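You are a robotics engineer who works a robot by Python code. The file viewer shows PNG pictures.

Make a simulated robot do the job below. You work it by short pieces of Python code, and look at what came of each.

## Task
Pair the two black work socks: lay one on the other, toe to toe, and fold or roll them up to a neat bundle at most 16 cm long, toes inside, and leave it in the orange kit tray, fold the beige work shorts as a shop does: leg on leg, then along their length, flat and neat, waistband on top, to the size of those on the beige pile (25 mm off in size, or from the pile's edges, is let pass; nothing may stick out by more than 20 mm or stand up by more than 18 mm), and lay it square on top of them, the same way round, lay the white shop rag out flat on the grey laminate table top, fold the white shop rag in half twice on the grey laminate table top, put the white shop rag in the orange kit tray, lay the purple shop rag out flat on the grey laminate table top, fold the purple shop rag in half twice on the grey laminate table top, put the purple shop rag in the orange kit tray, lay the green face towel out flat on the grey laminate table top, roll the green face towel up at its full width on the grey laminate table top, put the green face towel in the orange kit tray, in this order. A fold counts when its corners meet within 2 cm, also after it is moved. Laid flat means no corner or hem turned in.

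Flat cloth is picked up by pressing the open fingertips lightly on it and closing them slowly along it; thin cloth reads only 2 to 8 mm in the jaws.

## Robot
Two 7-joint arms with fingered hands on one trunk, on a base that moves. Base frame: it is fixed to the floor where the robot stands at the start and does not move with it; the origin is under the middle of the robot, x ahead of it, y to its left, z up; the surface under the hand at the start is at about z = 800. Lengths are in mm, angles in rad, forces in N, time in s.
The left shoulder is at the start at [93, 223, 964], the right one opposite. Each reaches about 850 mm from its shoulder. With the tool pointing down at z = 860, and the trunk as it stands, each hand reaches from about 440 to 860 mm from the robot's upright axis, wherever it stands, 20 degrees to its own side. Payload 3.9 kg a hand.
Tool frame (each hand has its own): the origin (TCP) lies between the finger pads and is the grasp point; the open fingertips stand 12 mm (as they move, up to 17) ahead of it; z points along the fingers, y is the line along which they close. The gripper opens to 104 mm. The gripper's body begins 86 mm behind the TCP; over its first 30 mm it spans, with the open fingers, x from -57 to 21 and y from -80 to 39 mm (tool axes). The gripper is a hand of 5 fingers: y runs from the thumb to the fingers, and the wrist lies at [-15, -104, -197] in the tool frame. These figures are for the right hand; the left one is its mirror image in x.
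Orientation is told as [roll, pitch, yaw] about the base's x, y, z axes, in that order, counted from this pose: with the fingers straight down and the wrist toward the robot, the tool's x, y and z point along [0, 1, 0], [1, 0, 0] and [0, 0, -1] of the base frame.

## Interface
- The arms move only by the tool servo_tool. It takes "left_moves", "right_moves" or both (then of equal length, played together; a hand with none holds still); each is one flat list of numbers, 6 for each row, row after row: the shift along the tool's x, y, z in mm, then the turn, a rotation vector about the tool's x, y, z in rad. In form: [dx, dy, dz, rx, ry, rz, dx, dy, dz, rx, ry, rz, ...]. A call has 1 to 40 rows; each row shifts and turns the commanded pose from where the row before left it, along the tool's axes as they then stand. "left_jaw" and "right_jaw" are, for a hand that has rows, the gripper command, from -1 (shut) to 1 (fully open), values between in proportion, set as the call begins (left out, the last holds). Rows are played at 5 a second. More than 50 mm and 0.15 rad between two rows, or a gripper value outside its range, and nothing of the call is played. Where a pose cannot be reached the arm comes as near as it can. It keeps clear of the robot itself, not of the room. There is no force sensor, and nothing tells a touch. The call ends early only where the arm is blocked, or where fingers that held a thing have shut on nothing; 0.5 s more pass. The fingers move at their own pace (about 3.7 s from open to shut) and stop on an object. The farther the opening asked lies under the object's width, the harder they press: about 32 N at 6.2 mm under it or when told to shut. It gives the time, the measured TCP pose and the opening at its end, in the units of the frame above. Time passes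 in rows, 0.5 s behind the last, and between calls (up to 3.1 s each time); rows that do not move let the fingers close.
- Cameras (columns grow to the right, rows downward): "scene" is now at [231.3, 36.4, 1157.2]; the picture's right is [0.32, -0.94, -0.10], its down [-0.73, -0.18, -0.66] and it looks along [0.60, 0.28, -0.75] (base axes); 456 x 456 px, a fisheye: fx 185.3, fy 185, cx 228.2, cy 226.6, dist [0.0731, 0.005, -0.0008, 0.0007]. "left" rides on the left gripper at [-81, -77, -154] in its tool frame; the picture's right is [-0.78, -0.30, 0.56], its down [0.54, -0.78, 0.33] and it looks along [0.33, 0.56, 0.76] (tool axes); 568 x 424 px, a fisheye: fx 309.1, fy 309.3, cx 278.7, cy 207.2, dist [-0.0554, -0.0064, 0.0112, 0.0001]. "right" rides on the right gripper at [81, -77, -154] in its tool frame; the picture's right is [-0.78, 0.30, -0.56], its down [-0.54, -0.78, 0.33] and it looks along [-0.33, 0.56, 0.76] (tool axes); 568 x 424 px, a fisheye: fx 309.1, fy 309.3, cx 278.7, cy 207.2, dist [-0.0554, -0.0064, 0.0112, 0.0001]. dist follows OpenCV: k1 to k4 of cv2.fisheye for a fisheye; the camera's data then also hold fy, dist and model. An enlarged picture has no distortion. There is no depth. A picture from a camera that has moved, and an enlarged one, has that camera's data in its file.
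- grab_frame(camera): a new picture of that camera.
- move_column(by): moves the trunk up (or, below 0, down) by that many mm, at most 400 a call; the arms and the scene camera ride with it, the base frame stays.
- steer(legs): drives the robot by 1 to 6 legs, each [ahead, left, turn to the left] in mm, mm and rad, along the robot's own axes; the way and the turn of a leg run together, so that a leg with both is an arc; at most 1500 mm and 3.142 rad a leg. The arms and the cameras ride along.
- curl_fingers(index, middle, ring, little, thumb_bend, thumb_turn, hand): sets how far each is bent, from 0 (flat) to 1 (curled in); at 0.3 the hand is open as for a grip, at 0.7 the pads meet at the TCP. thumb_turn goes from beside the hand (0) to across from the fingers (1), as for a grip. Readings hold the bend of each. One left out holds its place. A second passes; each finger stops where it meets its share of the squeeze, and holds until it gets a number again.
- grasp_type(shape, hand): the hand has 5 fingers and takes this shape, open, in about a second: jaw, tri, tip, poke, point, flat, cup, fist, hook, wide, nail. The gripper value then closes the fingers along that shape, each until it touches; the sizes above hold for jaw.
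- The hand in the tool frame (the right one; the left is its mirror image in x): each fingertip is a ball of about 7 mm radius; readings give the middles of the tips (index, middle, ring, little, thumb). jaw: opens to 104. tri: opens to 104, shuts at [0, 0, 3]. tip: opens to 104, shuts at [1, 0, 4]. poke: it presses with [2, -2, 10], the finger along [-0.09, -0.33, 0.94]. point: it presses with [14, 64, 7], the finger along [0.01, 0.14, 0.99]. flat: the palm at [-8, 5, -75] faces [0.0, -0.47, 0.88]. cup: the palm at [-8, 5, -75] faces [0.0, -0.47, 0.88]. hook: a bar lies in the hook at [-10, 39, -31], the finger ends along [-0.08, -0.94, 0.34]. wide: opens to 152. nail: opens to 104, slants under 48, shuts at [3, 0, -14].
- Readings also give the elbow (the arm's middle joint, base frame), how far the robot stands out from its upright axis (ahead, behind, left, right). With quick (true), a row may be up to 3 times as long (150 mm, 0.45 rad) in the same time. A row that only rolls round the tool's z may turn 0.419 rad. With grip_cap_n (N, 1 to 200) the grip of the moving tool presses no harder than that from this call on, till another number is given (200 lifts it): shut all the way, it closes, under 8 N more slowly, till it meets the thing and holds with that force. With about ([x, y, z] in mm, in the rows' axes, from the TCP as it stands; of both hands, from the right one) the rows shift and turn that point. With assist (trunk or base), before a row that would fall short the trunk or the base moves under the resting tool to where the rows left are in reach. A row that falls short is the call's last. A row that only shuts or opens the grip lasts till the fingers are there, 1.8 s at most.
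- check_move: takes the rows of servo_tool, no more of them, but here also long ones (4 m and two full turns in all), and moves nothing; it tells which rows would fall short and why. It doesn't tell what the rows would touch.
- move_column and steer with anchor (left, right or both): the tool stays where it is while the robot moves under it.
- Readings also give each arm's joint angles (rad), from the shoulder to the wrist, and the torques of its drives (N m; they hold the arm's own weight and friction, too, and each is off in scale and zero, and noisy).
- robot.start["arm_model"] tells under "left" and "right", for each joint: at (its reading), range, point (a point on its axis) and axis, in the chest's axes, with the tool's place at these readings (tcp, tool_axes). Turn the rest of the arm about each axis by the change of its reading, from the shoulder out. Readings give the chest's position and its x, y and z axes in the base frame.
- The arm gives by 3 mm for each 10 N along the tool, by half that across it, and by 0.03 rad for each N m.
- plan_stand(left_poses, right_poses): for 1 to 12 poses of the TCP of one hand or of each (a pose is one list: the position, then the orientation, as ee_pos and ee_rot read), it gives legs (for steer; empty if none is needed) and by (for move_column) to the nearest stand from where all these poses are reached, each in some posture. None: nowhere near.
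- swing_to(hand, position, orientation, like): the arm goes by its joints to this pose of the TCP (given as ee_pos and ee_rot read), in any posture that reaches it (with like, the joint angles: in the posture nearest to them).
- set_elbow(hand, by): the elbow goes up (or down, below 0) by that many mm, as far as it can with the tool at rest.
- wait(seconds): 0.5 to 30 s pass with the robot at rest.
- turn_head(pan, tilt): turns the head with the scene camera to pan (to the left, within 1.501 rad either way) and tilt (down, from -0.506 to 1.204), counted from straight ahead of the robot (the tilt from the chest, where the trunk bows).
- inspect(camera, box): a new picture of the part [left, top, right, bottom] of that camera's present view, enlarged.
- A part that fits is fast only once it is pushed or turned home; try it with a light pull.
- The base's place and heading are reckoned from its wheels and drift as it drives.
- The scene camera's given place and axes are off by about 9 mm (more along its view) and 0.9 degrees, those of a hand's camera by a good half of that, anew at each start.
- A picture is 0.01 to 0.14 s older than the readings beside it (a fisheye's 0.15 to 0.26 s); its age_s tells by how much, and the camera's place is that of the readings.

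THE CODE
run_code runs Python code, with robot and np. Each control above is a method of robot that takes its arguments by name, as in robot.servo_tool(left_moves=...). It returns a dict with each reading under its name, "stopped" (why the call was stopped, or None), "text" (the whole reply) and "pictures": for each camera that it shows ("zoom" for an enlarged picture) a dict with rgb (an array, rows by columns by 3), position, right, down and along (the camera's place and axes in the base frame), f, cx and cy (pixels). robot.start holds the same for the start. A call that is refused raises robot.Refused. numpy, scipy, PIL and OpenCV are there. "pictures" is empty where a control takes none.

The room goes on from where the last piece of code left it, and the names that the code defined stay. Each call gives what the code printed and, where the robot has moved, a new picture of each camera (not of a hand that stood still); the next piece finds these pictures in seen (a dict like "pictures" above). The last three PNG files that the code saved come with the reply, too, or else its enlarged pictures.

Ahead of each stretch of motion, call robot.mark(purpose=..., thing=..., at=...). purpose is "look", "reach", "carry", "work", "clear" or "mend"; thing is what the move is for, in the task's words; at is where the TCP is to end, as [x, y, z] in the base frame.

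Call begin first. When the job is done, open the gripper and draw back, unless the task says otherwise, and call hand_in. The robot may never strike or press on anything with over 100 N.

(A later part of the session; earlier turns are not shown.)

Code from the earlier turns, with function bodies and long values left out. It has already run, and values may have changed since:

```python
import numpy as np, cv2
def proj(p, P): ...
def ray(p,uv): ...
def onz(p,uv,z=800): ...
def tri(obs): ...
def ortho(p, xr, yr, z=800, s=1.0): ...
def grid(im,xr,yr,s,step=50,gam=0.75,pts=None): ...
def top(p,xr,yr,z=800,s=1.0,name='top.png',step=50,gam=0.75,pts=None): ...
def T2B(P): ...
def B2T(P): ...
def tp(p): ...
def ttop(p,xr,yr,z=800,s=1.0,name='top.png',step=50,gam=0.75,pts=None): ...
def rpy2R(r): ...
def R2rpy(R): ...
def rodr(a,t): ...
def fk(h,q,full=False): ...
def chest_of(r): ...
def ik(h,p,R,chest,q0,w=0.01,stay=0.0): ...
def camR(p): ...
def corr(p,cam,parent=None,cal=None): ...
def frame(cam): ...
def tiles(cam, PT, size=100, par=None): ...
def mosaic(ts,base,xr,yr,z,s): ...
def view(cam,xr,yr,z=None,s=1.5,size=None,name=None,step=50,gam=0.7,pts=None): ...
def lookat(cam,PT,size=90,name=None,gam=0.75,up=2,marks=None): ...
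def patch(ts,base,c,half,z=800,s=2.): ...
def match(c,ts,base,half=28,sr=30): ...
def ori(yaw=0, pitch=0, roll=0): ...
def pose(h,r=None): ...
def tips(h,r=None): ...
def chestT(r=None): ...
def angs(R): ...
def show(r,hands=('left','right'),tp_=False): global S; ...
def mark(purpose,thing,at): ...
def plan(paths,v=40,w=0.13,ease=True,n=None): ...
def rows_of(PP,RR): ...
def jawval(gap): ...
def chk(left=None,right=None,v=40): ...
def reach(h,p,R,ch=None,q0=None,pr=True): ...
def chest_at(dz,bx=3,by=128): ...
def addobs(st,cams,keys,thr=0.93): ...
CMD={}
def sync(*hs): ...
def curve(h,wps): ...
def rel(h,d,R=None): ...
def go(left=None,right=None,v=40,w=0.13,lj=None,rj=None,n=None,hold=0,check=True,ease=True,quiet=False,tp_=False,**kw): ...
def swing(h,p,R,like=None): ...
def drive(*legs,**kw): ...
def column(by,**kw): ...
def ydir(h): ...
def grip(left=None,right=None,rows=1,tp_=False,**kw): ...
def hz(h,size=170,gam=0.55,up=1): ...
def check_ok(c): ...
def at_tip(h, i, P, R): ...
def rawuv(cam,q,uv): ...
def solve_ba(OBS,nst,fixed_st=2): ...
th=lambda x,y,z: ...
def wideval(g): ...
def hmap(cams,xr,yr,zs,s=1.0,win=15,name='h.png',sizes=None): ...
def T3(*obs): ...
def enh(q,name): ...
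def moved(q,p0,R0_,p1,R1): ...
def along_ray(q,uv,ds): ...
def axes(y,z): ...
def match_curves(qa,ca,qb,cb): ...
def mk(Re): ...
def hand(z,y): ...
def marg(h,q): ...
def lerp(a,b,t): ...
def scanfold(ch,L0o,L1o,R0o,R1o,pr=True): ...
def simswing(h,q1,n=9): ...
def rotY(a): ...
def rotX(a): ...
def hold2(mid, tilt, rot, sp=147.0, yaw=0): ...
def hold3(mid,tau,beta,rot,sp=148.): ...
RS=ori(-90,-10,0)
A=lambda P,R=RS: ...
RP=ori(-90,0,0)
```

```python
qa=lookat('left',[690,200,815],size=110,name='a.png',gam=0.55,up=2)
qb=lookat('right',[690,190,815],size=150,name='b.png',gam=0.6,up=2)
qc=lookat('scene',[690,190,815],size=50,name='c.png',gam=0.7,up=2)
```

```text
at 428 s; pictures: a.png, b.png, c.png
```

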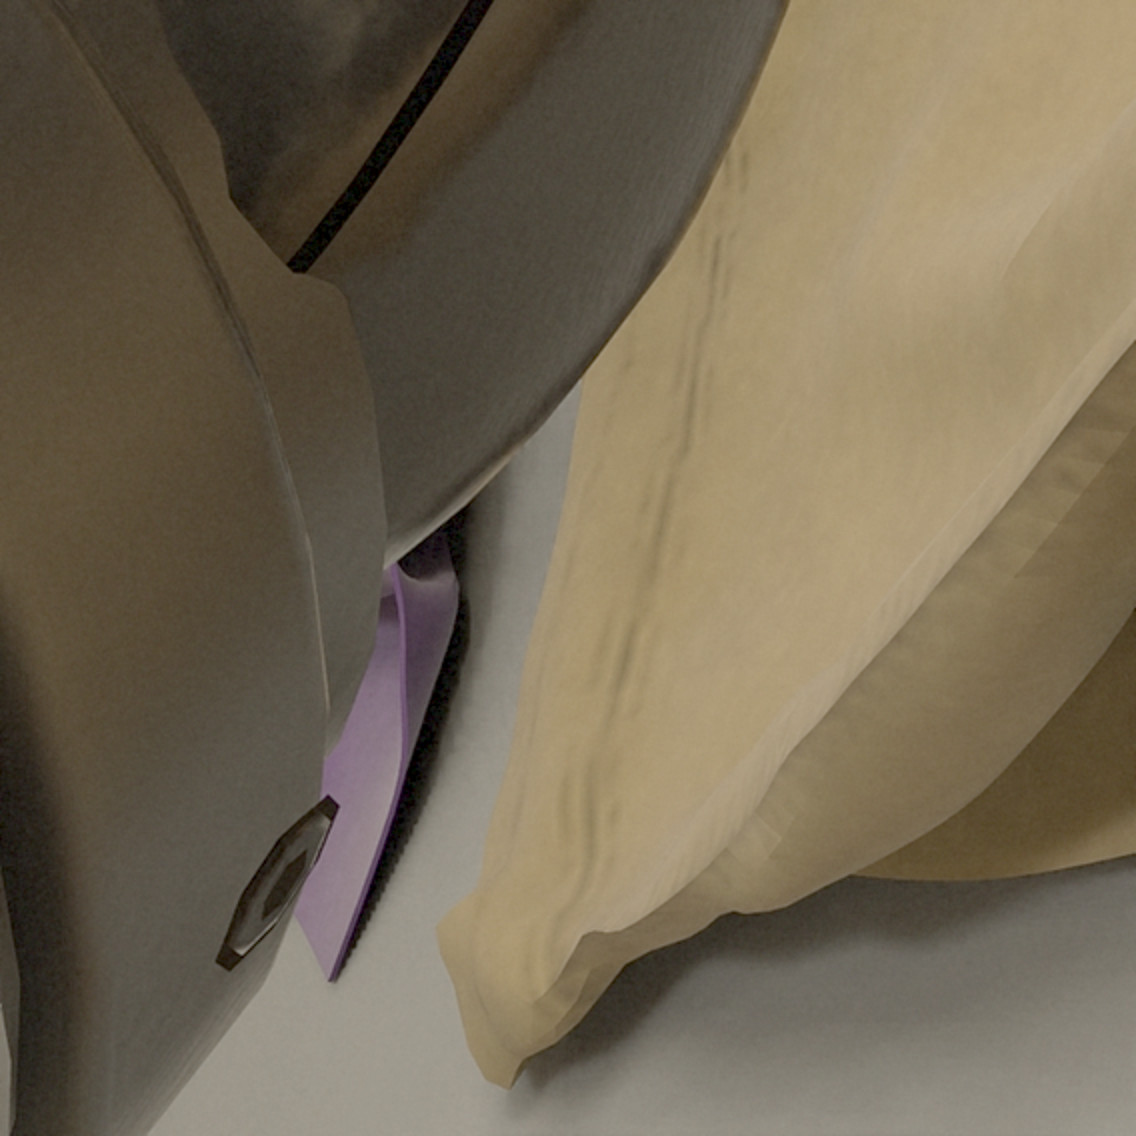

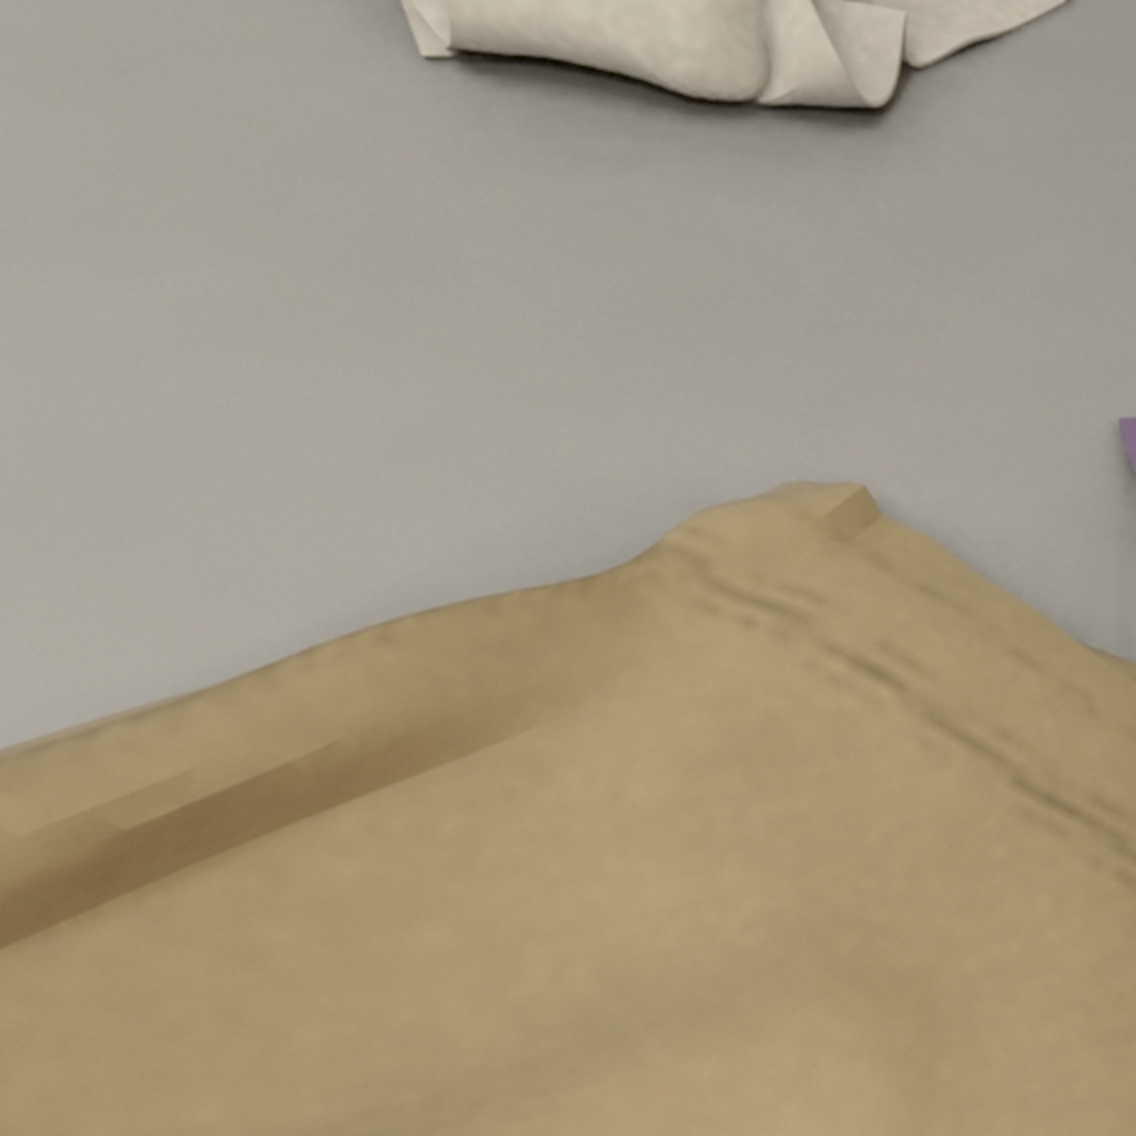

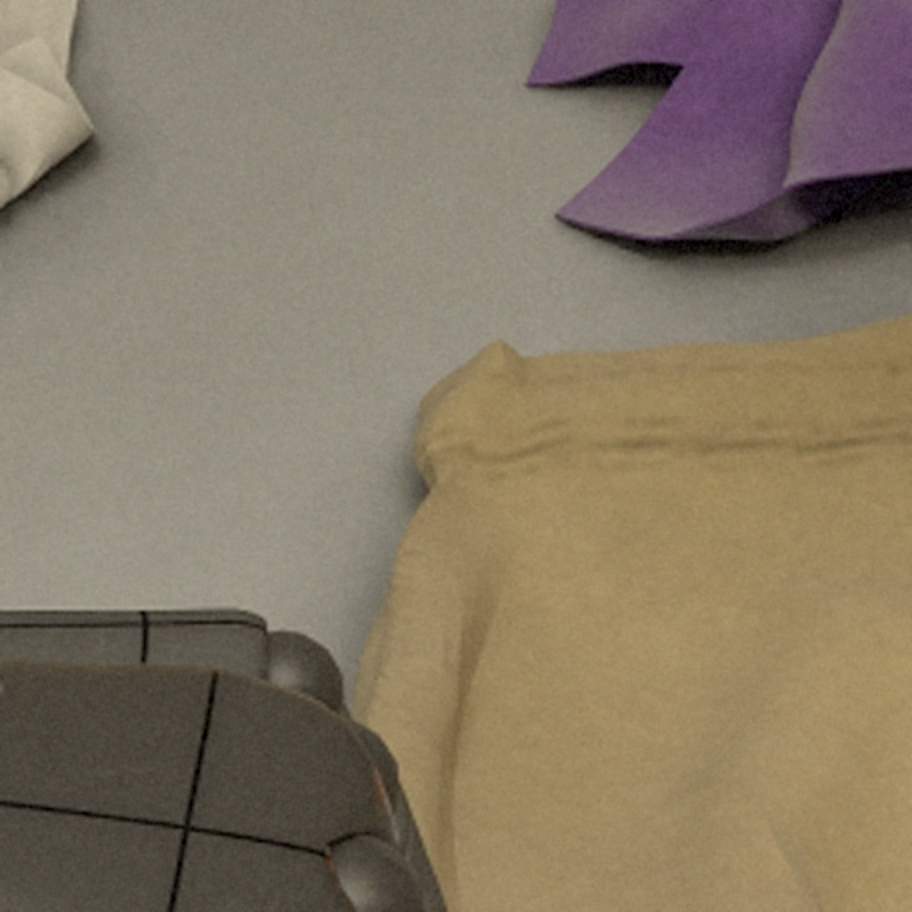

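```python
T3((qa,(440,930)),(qb,(864,486)),(qc,(500,341))); T3((qa,(582,935)),(qb,(655,545)))
mark('mend','beige work shorts',[700,190,880])
cl=CMD['left']
drive([60,0,0],anchor='left')
RQ=ori(75,0,-30)
reach('right',[712,203,812],RQ)
go(right=[([715,120,925],ori(50,4,-12)),([700,195,875],RQ)],v=35,rj=jawval(24),hold=3)
view('right',(640,800),(120,280),z=815,s=5,name='a.png',gam=0.7,step=20)
view('scene',(640,800),(120,280),z=815,s=5,name='b.png',gam=0.7,step=20,size=50)
```

```text
[730.1 188.8 823.5] [0.4 0.2 0.3]
[686.5 198.2 823.5] [2.5 2.5]
t 430.3 stopped None baseT [57. 66.] -0.0
  left [344.8 149.7 965.1] ypr [-89.9  20.1   0.1] gap 0.0 q [ 1.16  1.18 -1.12  2.4   1.92 -0.8  -0.56] el [ 224.  584. 1078.]
  right [740.    0.3 935.5] ypr [14.8  8.1 15. ] gap 41.5 q [ 1.6   0.46 -1.59  1.2   1.33 -0.72  0.66] el [ 394. -286. 1122.]
right [712 203 812] [ 75.  -0. -30.] q [ 1.29 -0.14 -1.39  0.75  0.99 -0.68 -0.52] err 0.0 0.0 el [ 395.  -94. 1028.]
t 433.3 stopped None baseT [57. 66.] -0.002
  right [700.9 195.4 874.4] ypr [ 74.9  -0.  -30. ] gap 23.9 q [ 1.58 -0.03 -1.76  1.    1.24 -0.63 -0.24] el [ 418. -129. 1111.]
at 433 s; pictures: scene, right, a.png, b.png
```

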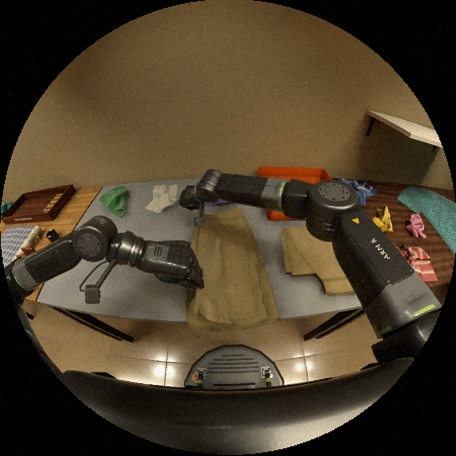

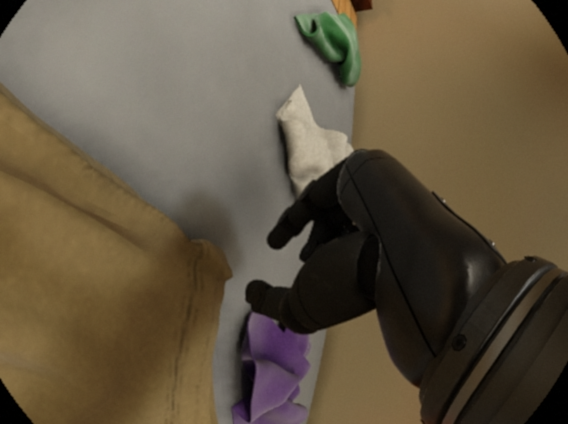

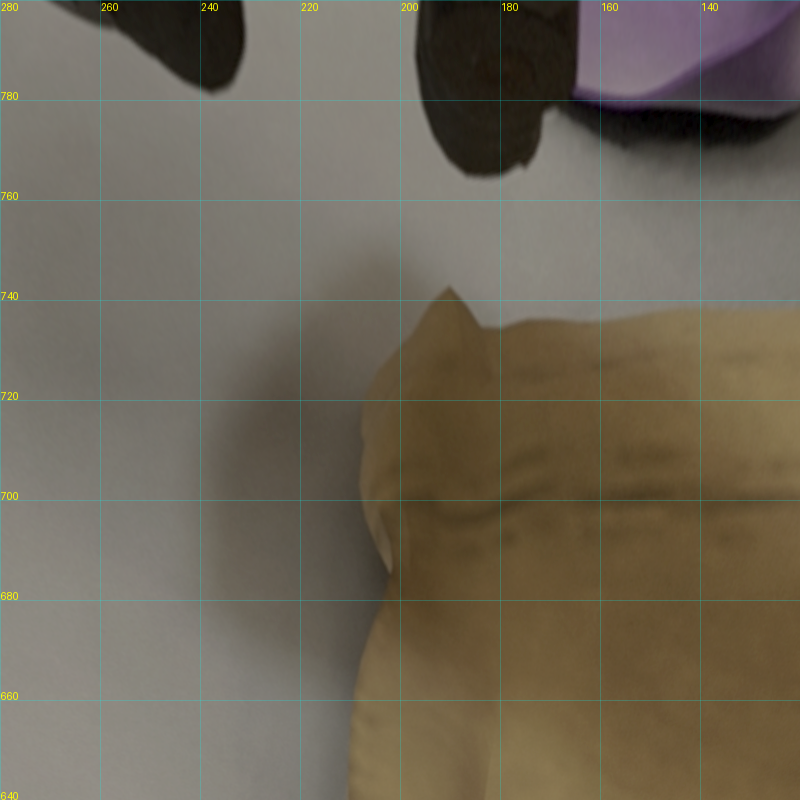

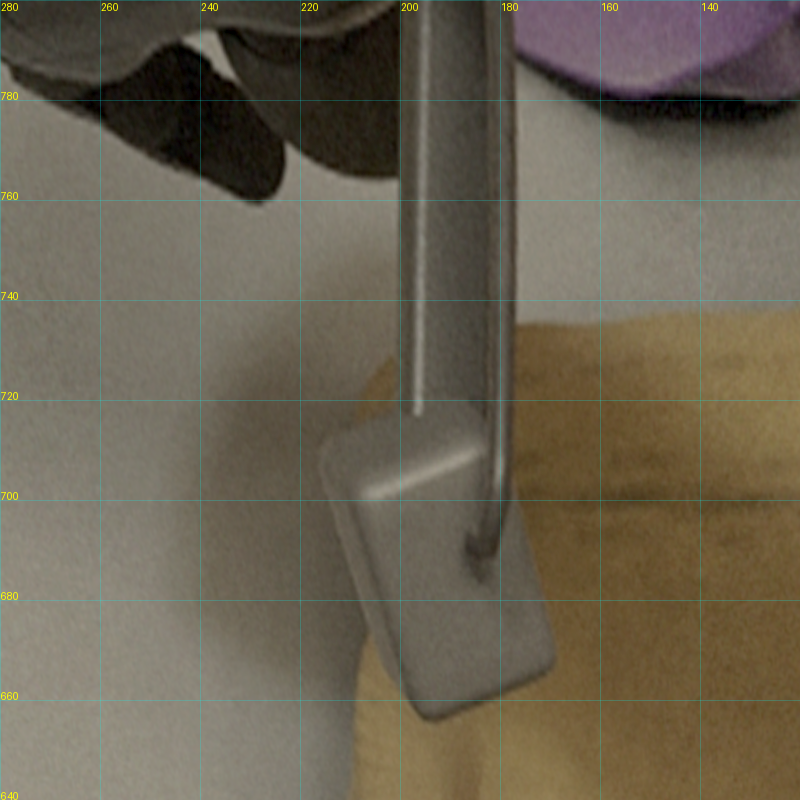

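```python
go(right=[([705,199,840],RQ),([706,199,816],RQ)],v=20,hold=1)
grip(right=-1,rows=1,grip_cap_n=20); grip(right=-1,rows=1)
mark('mend','beige work shorts',[712,150,915])
go(right=[([707,188,865],RQ),([714,140,915],RQ)],left=[([347,140,975],ori(-90,20,0)),([352,110,1000],ori(-88,20,0))],v=22,hold=3)
qa=lookat('left',[690,170,815],size=200,name='a.png',gam=0.55,up=2)
qb=lookat('right',[700,170,815],size=260,name='b.png',gam=0.6,up=2)
```

```text
t 434.6 stopped None baseT [57. 66.] -0.002
  right [706.4 199.5 816.4] ypr [ 74.9  -0.  -30. ] gap 24.0 q [ 1.39 -0.09 -1.62  0.84  1.12 -0.61 -0.37] el [ 407. -110. 1055.]
t 436.6 stopped None baseT [57. 66.] -0.002
  right [706.6 199.4 816.1] ypr [ 74.9  -0.1 -30. ] gap 0.0 q [ 1.39 -0.09 -1.62  0.84  1.12 -0.61 -0.37] el [ 407. -110. 1055.]
t 437.5 stopped None baseT [57. 66.] -0.002
  right [706.6 199.4 816.1] ypr [ 74.9  -0.1 -30. ] gap 0.0 q [ 1.39 -0.09 -1.62  0.84  1.12 -0.61 -0.37] el [ 407. -110. 1055.]
t 439.6 stopped None baseT [57. 66.] -0.002
  left [ 352.7  110.7 1000.1] ypr [-87.8  20.1  -0.2] gap 0.0 q [ 1.3   1.02 -1.12  2.4   1.78 -0.83 -0.25] el [ 274.  557. 1080.]
  right [715.  140.5 914.1] ypr [ 74.9  -0.  -30. ] gap 0.0 q [ 1.55  0.13 -1.55  1.11  1.22 -0.76 -0.39] el [ 418. -179. 1106.]
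at 440 s; pictures: scene, right, left, a.png, b.png
```

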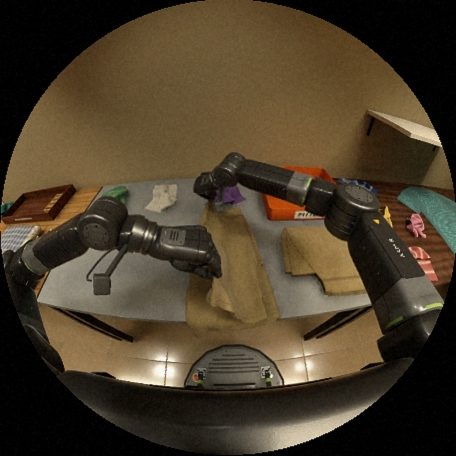

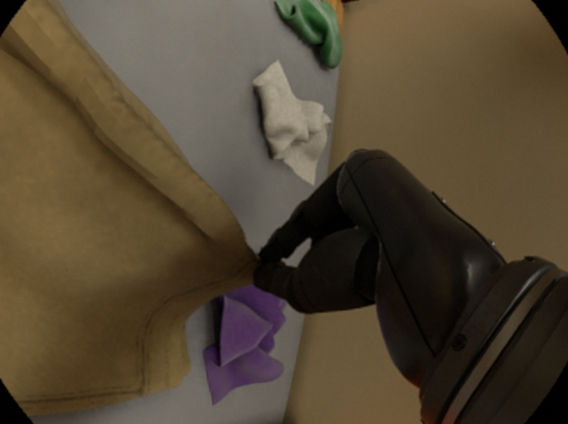

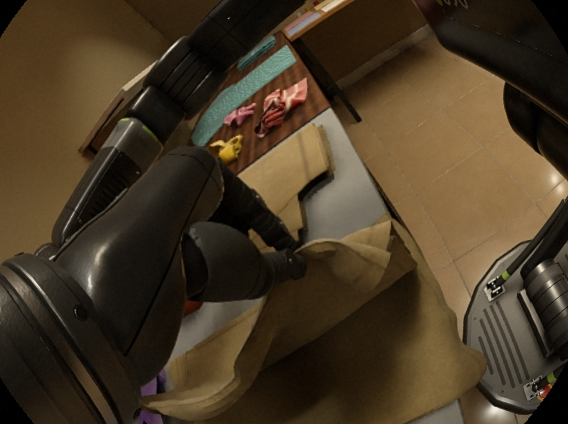

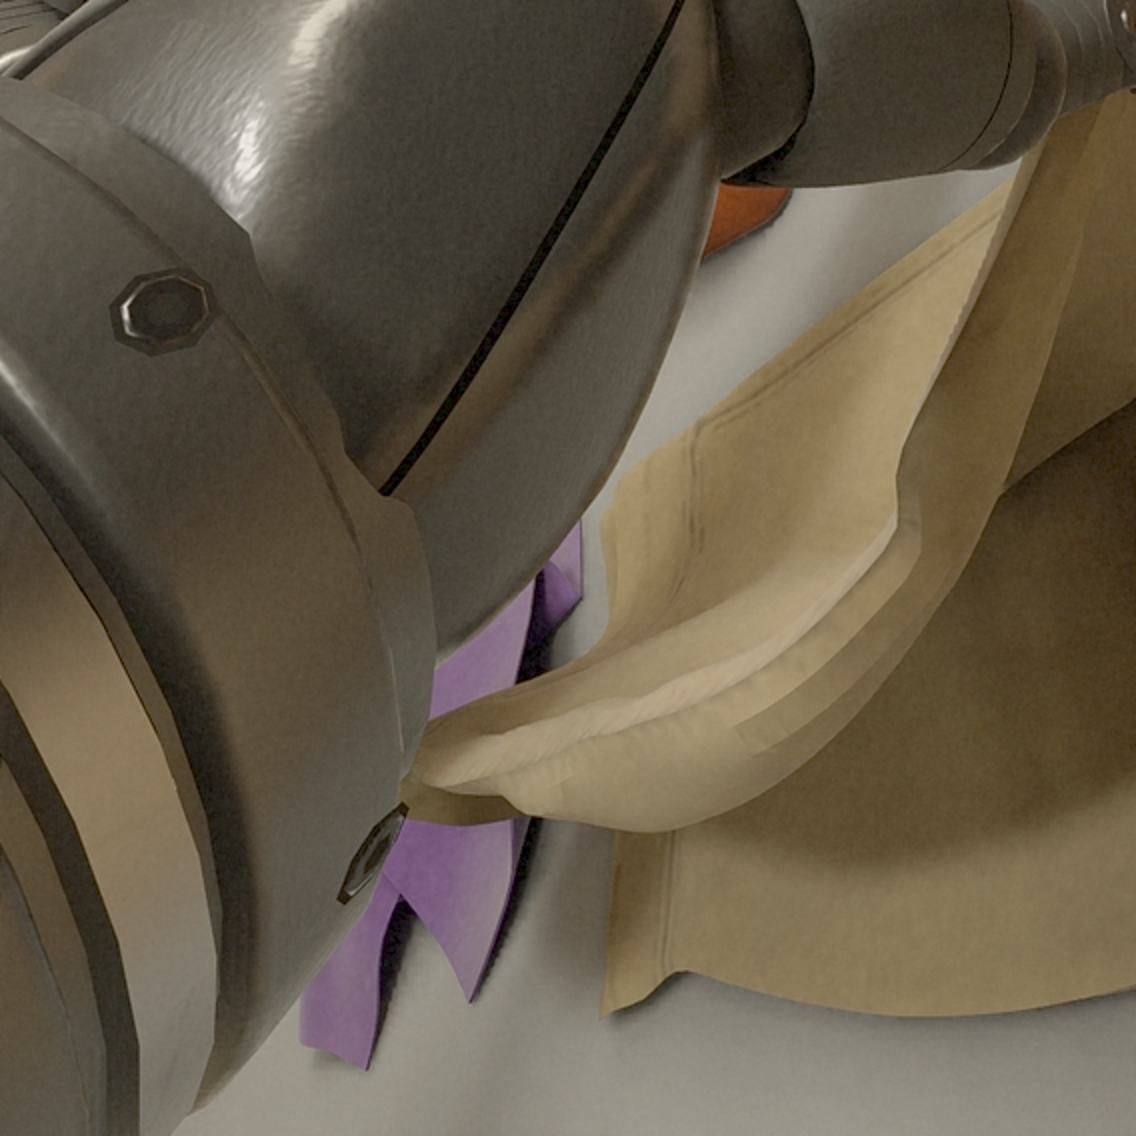

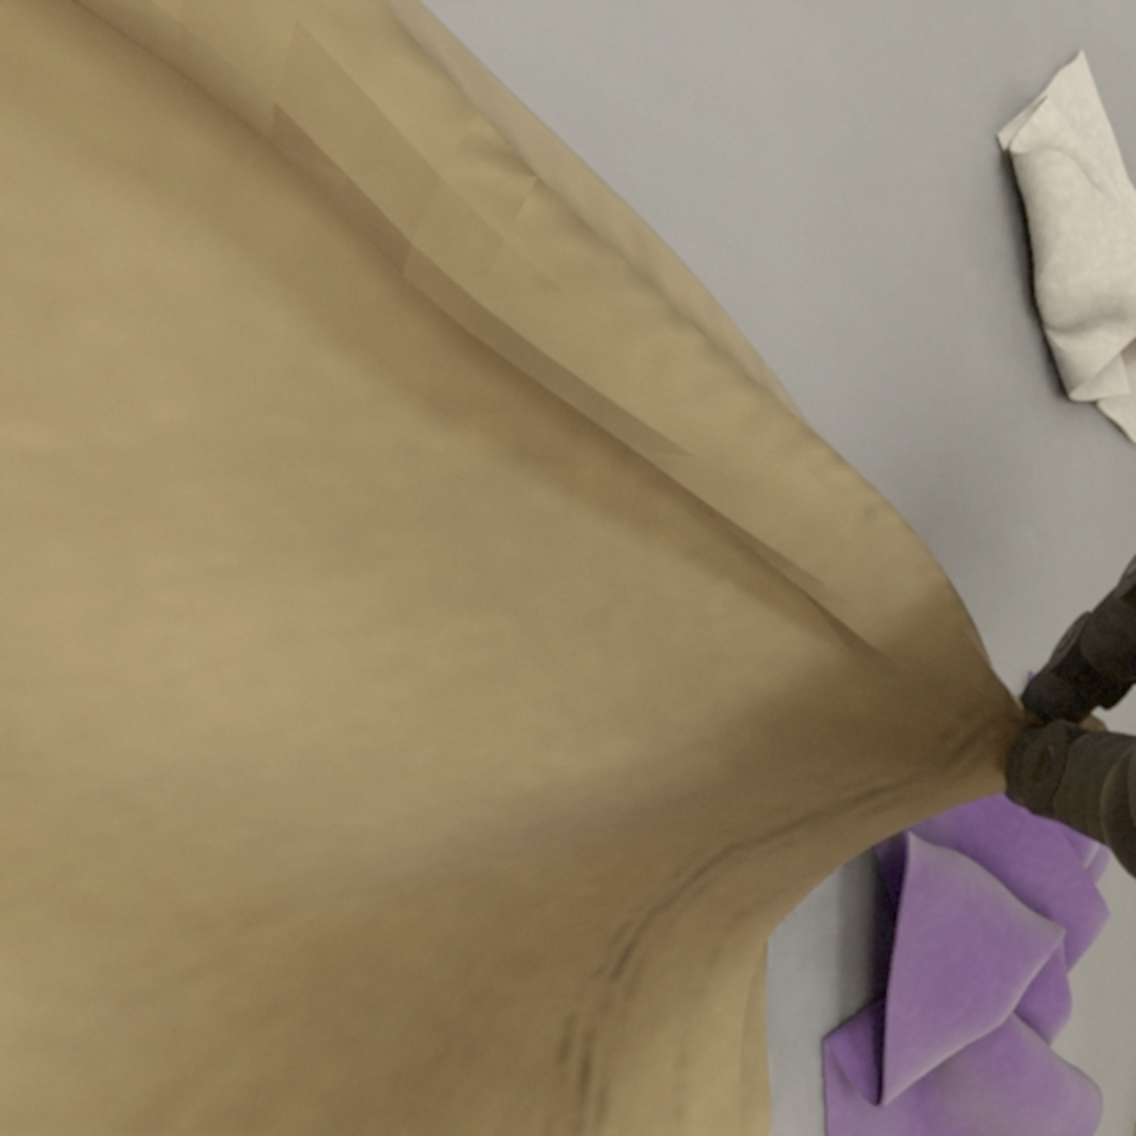

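```python
print([onz(qa,uv,804).round()[:2] for uv in [(600,1019),(682,970),(900,1016),(1130,990),(615,835)]])
view('left',(220,800),(-100,280),z=804,s=1.7,name='a.png',gam=0.6,step=50,size=160)
view('scene',(220,800),(-100,280),z=804,s=1.7,name='b.png',gam=0.8,step=50)
```

```text
[array([726., 195.]), array([687., 188.]), array([589., 206.]), array([510., 208.]), array([737., 149.])]
at 440 s; pictures: a.png, b.png
```

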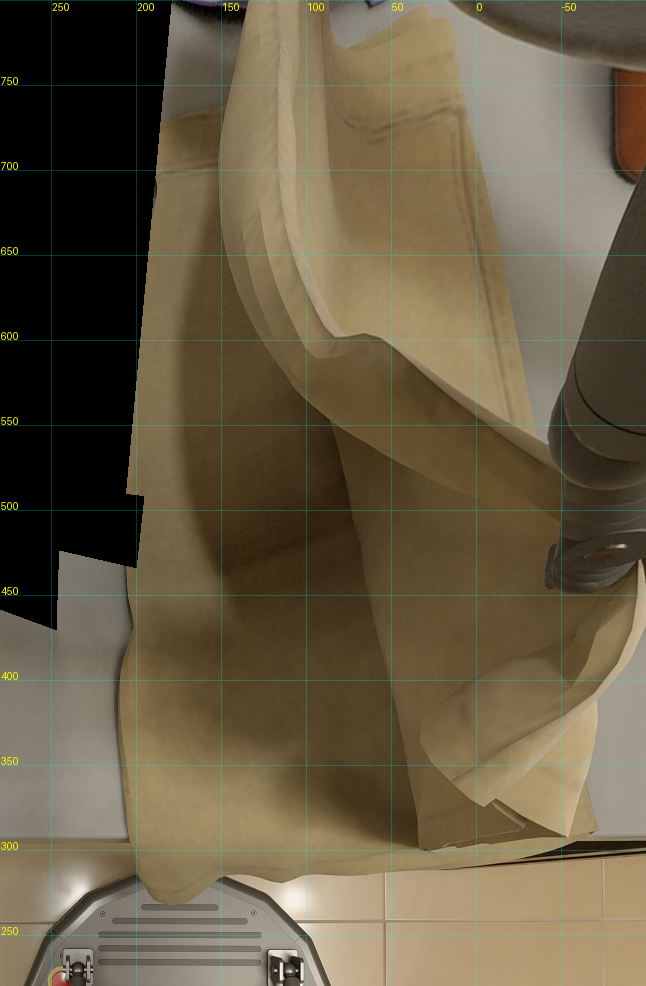

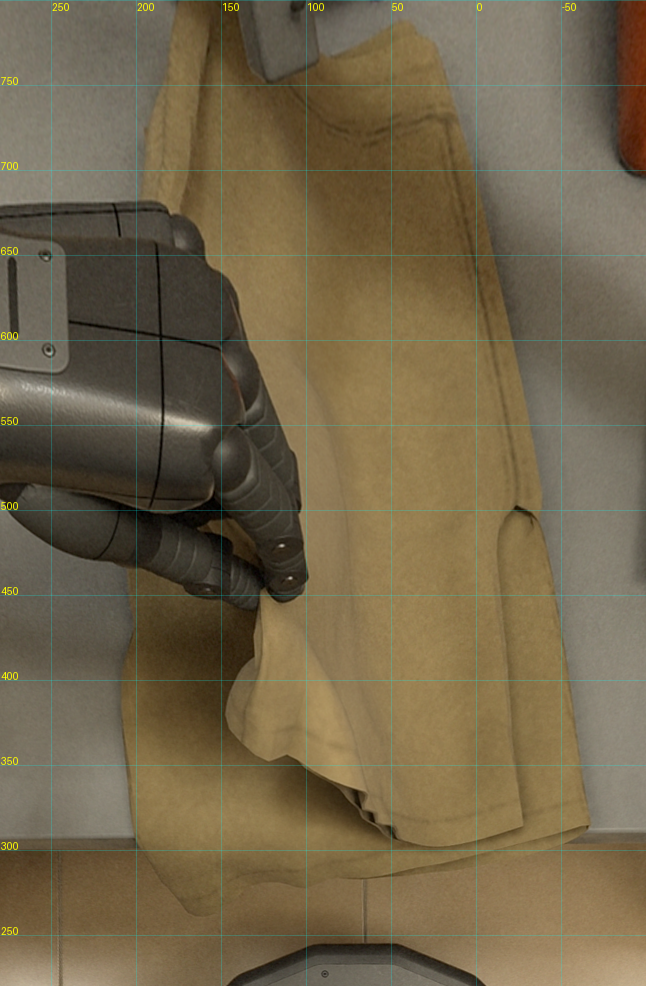

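```python
vv=np.array([-.22,.975,0]); FL=np.array([381,-62,808.]); FR=np.array([733,17,808.])
def arcp(F,r,s,k=1.): a=np.radians(s); return F+vv*r*k*np.cos(a)+np.array([0,0,r*k*np.sin(a)])
Lw=[(arcp(FL,252,72,.97),ori(-82,12,0)),(arcp(FL,252,95,1.0),ori(-78,5,0))]
Rw=[(arcp(FR,158,72,.98),ori(80,0,-30)),(arcp(FR,158,97,.98),ori(82,0,-30))]
print(Lw[-1][0],Rw[-1][0]); print(chk(left=Lw,right=Rw)['text'][:300])
mark('mend','beige work shorts',Lw[-1][0])
go(left=Lw,right=Rw,v=25,hold=4)
view('scene',(220,800),(-180,280),z=804,s=1.6,name='b.png',gam=0.8,step=50)
qa=lookat('left',[450,-20,860],size=400,name='a.png',gam=0.55,up=2)
```

```text
[ 385.83  -83.41 1059.04] [737.15  -1.4  961.69]
every row is in reach
left fingertips at the last pose, as now bent (base frame): [[397.0, 44.0, 1054.0], [396.0, 65.0, 1117.0], [408.0, 76.0, 1124.0], [417.0, 84.0, 1129.0], [390.0, 56.0, 1054.0]]
right fingertips at the last pose, as now bent (base frame): [[694.0, 256.0, 957.0], [674.0, 244.0, 10
t 443.3 stopped None baseT [57. 66.] -0.002
  left [ 387.1  -83.3 1059. ] ypr [-77.8   5.   -0.1] gap 0.0 q [ 1.74  0.19 -1.29  1.93  1.46 -1.14  0.46] el [ 417.  329. 1172.]
  right [737.5  -1.  961.1] ypr [ 82.   -0.1 -29.9] gap 0.0 q [ 1.57  0.43 -1.41  1.17  1.57 -0.86 -0.92] el [ 397. -277. 1116.]
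at 444 s; pictures: scene, right, left, b.png, a.png
```

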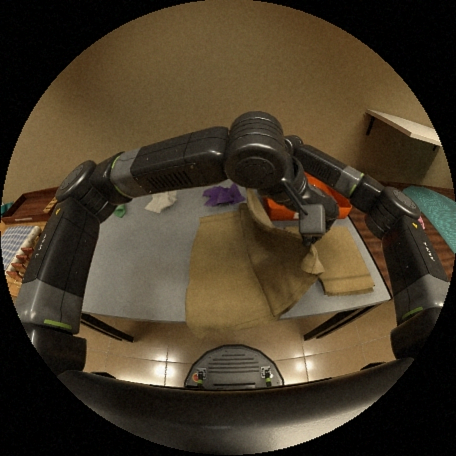

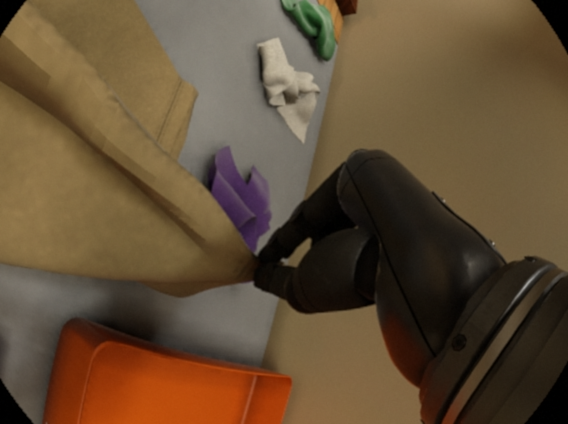

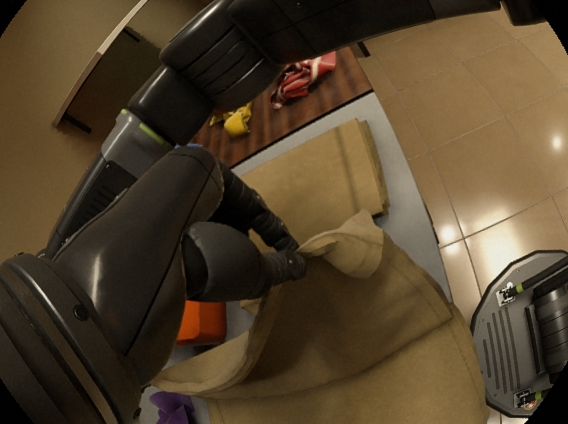

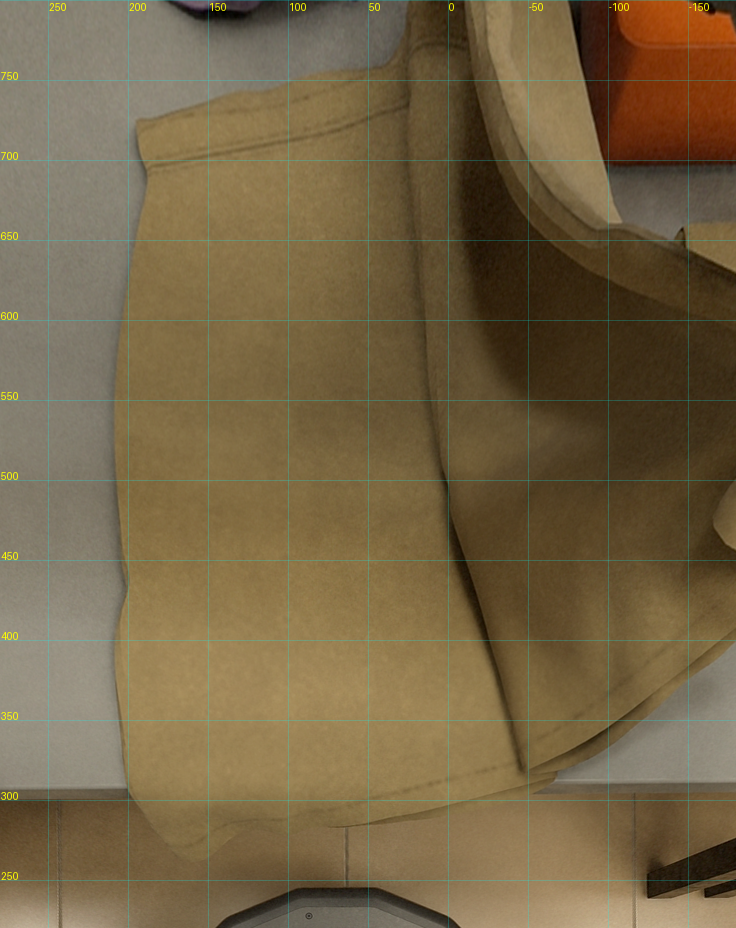

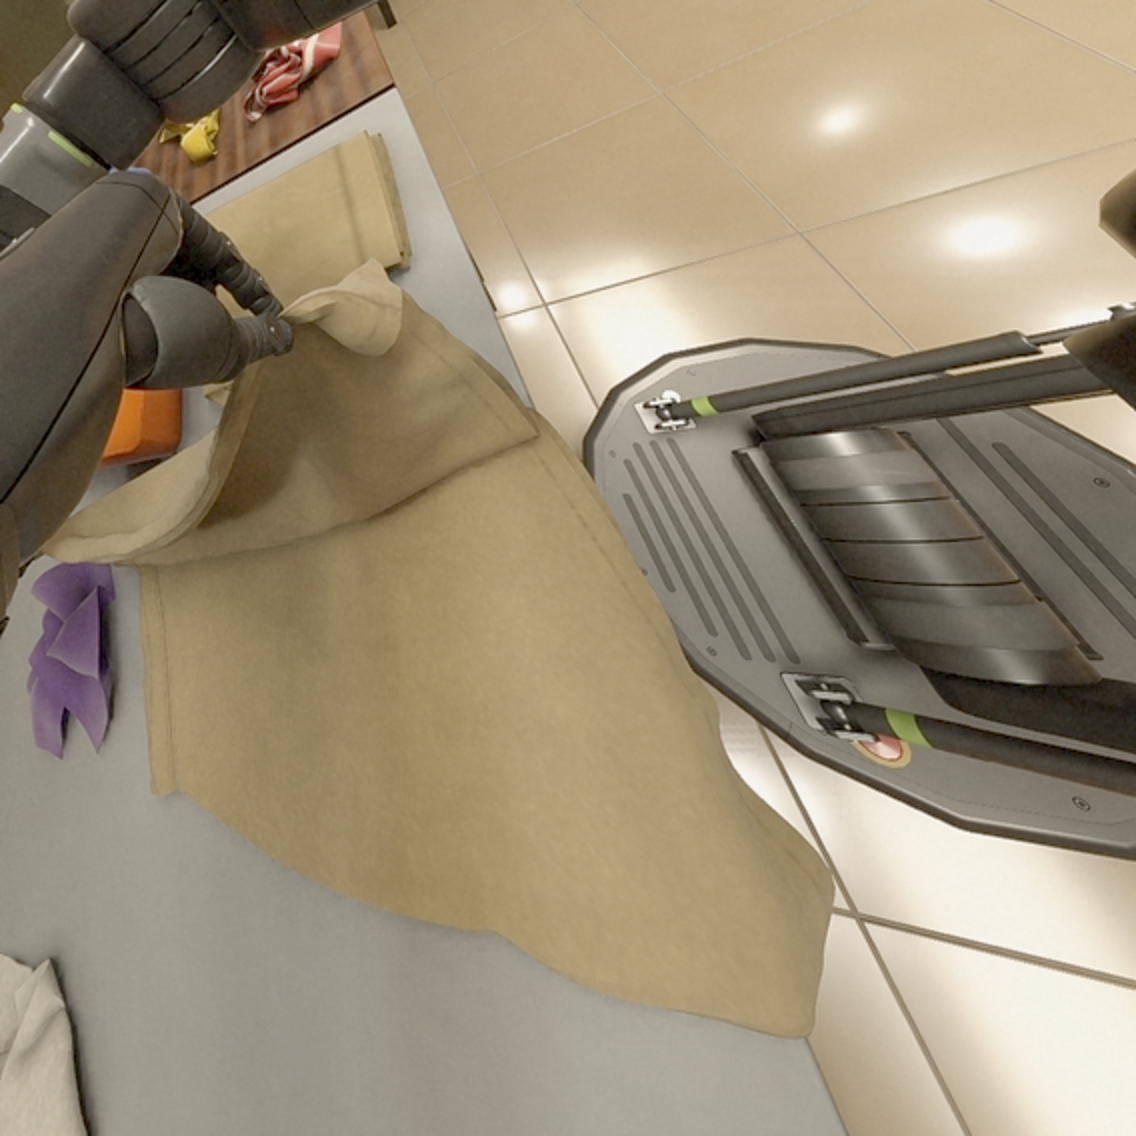

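```python
mark('mend','beige work shorts',[394,-128,1066])
go(left=[([394,-128,1066],ori(-76,0,0))],right=[([742,-24,963],ori(82,0,-30))],v=20,hold=4)
view('scene',(220,800),(-180,280),z=804,s=1.6,name='b.png',gam=0.7,step=50)
```

```text
t 445.2 stopped None baseT [57. 66.] -0.002
  left [ 395.  -128.4 1065.3] ypr [-75.9  -0.1   0. ] gap 0.0 q [ 1.8   0.   -1.31  1.72  1.5  -1.21  0.45] el [ 416.  270. 1192.]
  right [742.8 -24.1 962.3] ypr [ 82.   -0.1 -29.9] gap 0.0 q [ 1.56  0.46 -1.39  1.15  1.61 -0.88 -0.99] el [ 394. -286. 1114.]
at 446 s; pictures: scene, right, left, b.png
```

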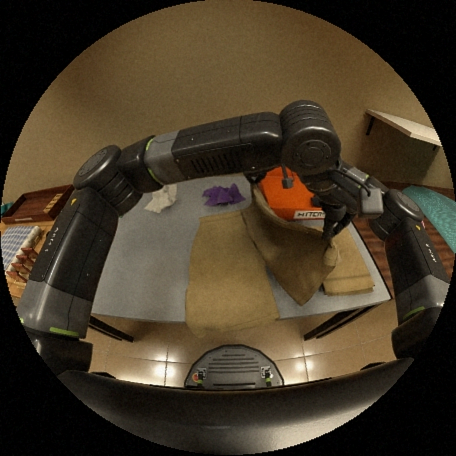

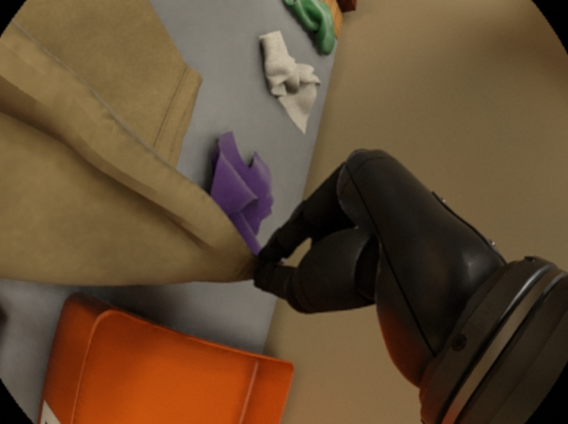

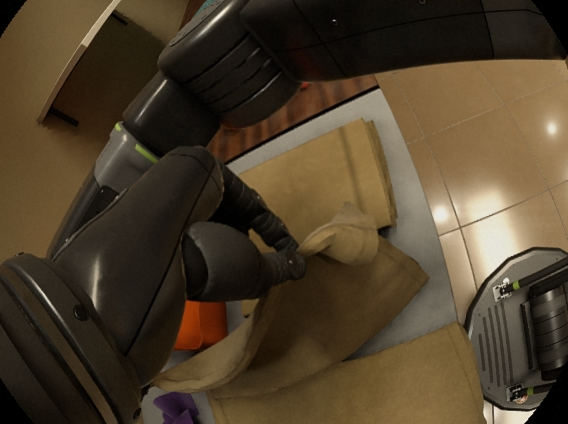

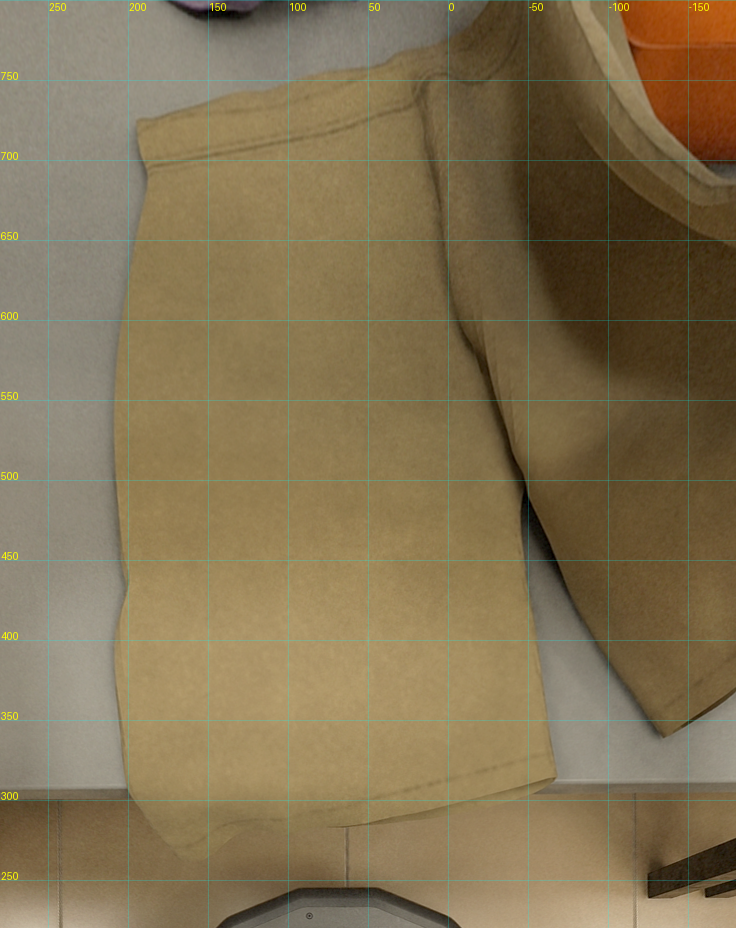

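```python
Lw=[(np.array([384,-80,1058.]),ori(-78,5,0))]; Rw=[(np.array([737,0,958.]),ori(82,0,-30))]
for s,k,pl,pr_ in [(72,.95,12,0),(48,.92,22,-4),(26,.94,30,-8),(10,.985,35,-10)]:
    Lw.append((arcp(FL,252,s,k),ori(-80,pl,0))); Rw.append((arcp(FR,158,s+2,k+.01),ori(80,pr_,-30)))
print(Lw[-1][0],Rw[-1][0]); print(chk(left=Lw,right=Rw)['text'][:300])
mark('mend','beige work shorts',Lw[-1][0])
go(left=Lw,right=Rw,v=25,hold=4)
view('scene',(220,800),(-180,280),z=810,s=1.6,name='b.png',gam=0.8,step=50)
qa=lookat('left',[400,180,820],size=400,name='a.png',gam=0.55,up=2)
qb=lookat('right',[660,180,820],size=300,name='c.png',gam=0.55,up=2)
```

```text
[327.22 176.34 851.1 ] [699.17 166.93 840.69]
every row is in reach
left fingertips at the last pose, as now bent (base frame): [[253.0, 267.0, 853.0], [238.0, 313.0, 898.0], [249.0, 326.0, 903.0], [257.0, 336.0, 906.0], [248.0, 278.0, 846.0]]
right fingertips at the last pose, as now bent (base frame): [[601.0, 401.0, 836.0], [578.0, 399.0, 89
t 451.0 stopped None baseT [57. 66.] -0.002
  left [327.9 176.1 850.5] ypr [-80.1  34.8   0. ] gap 0.0 q [ 0.52  1.34 -1.12  2.31  2.44 -0.37 -1.61] el [ 142.  604. 1058.]
  right [700.6 167.7 840. ] ypr [ 80.1 -10.  -30. ] gap 0.0 q [ 1.47 -0.05 -1.62  0.9   1.24 -0.79 -0.56] el [ 413. -123. 1079.]
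at 451 s; pictures: scene, right, left, b.png, a.png, c.png
```

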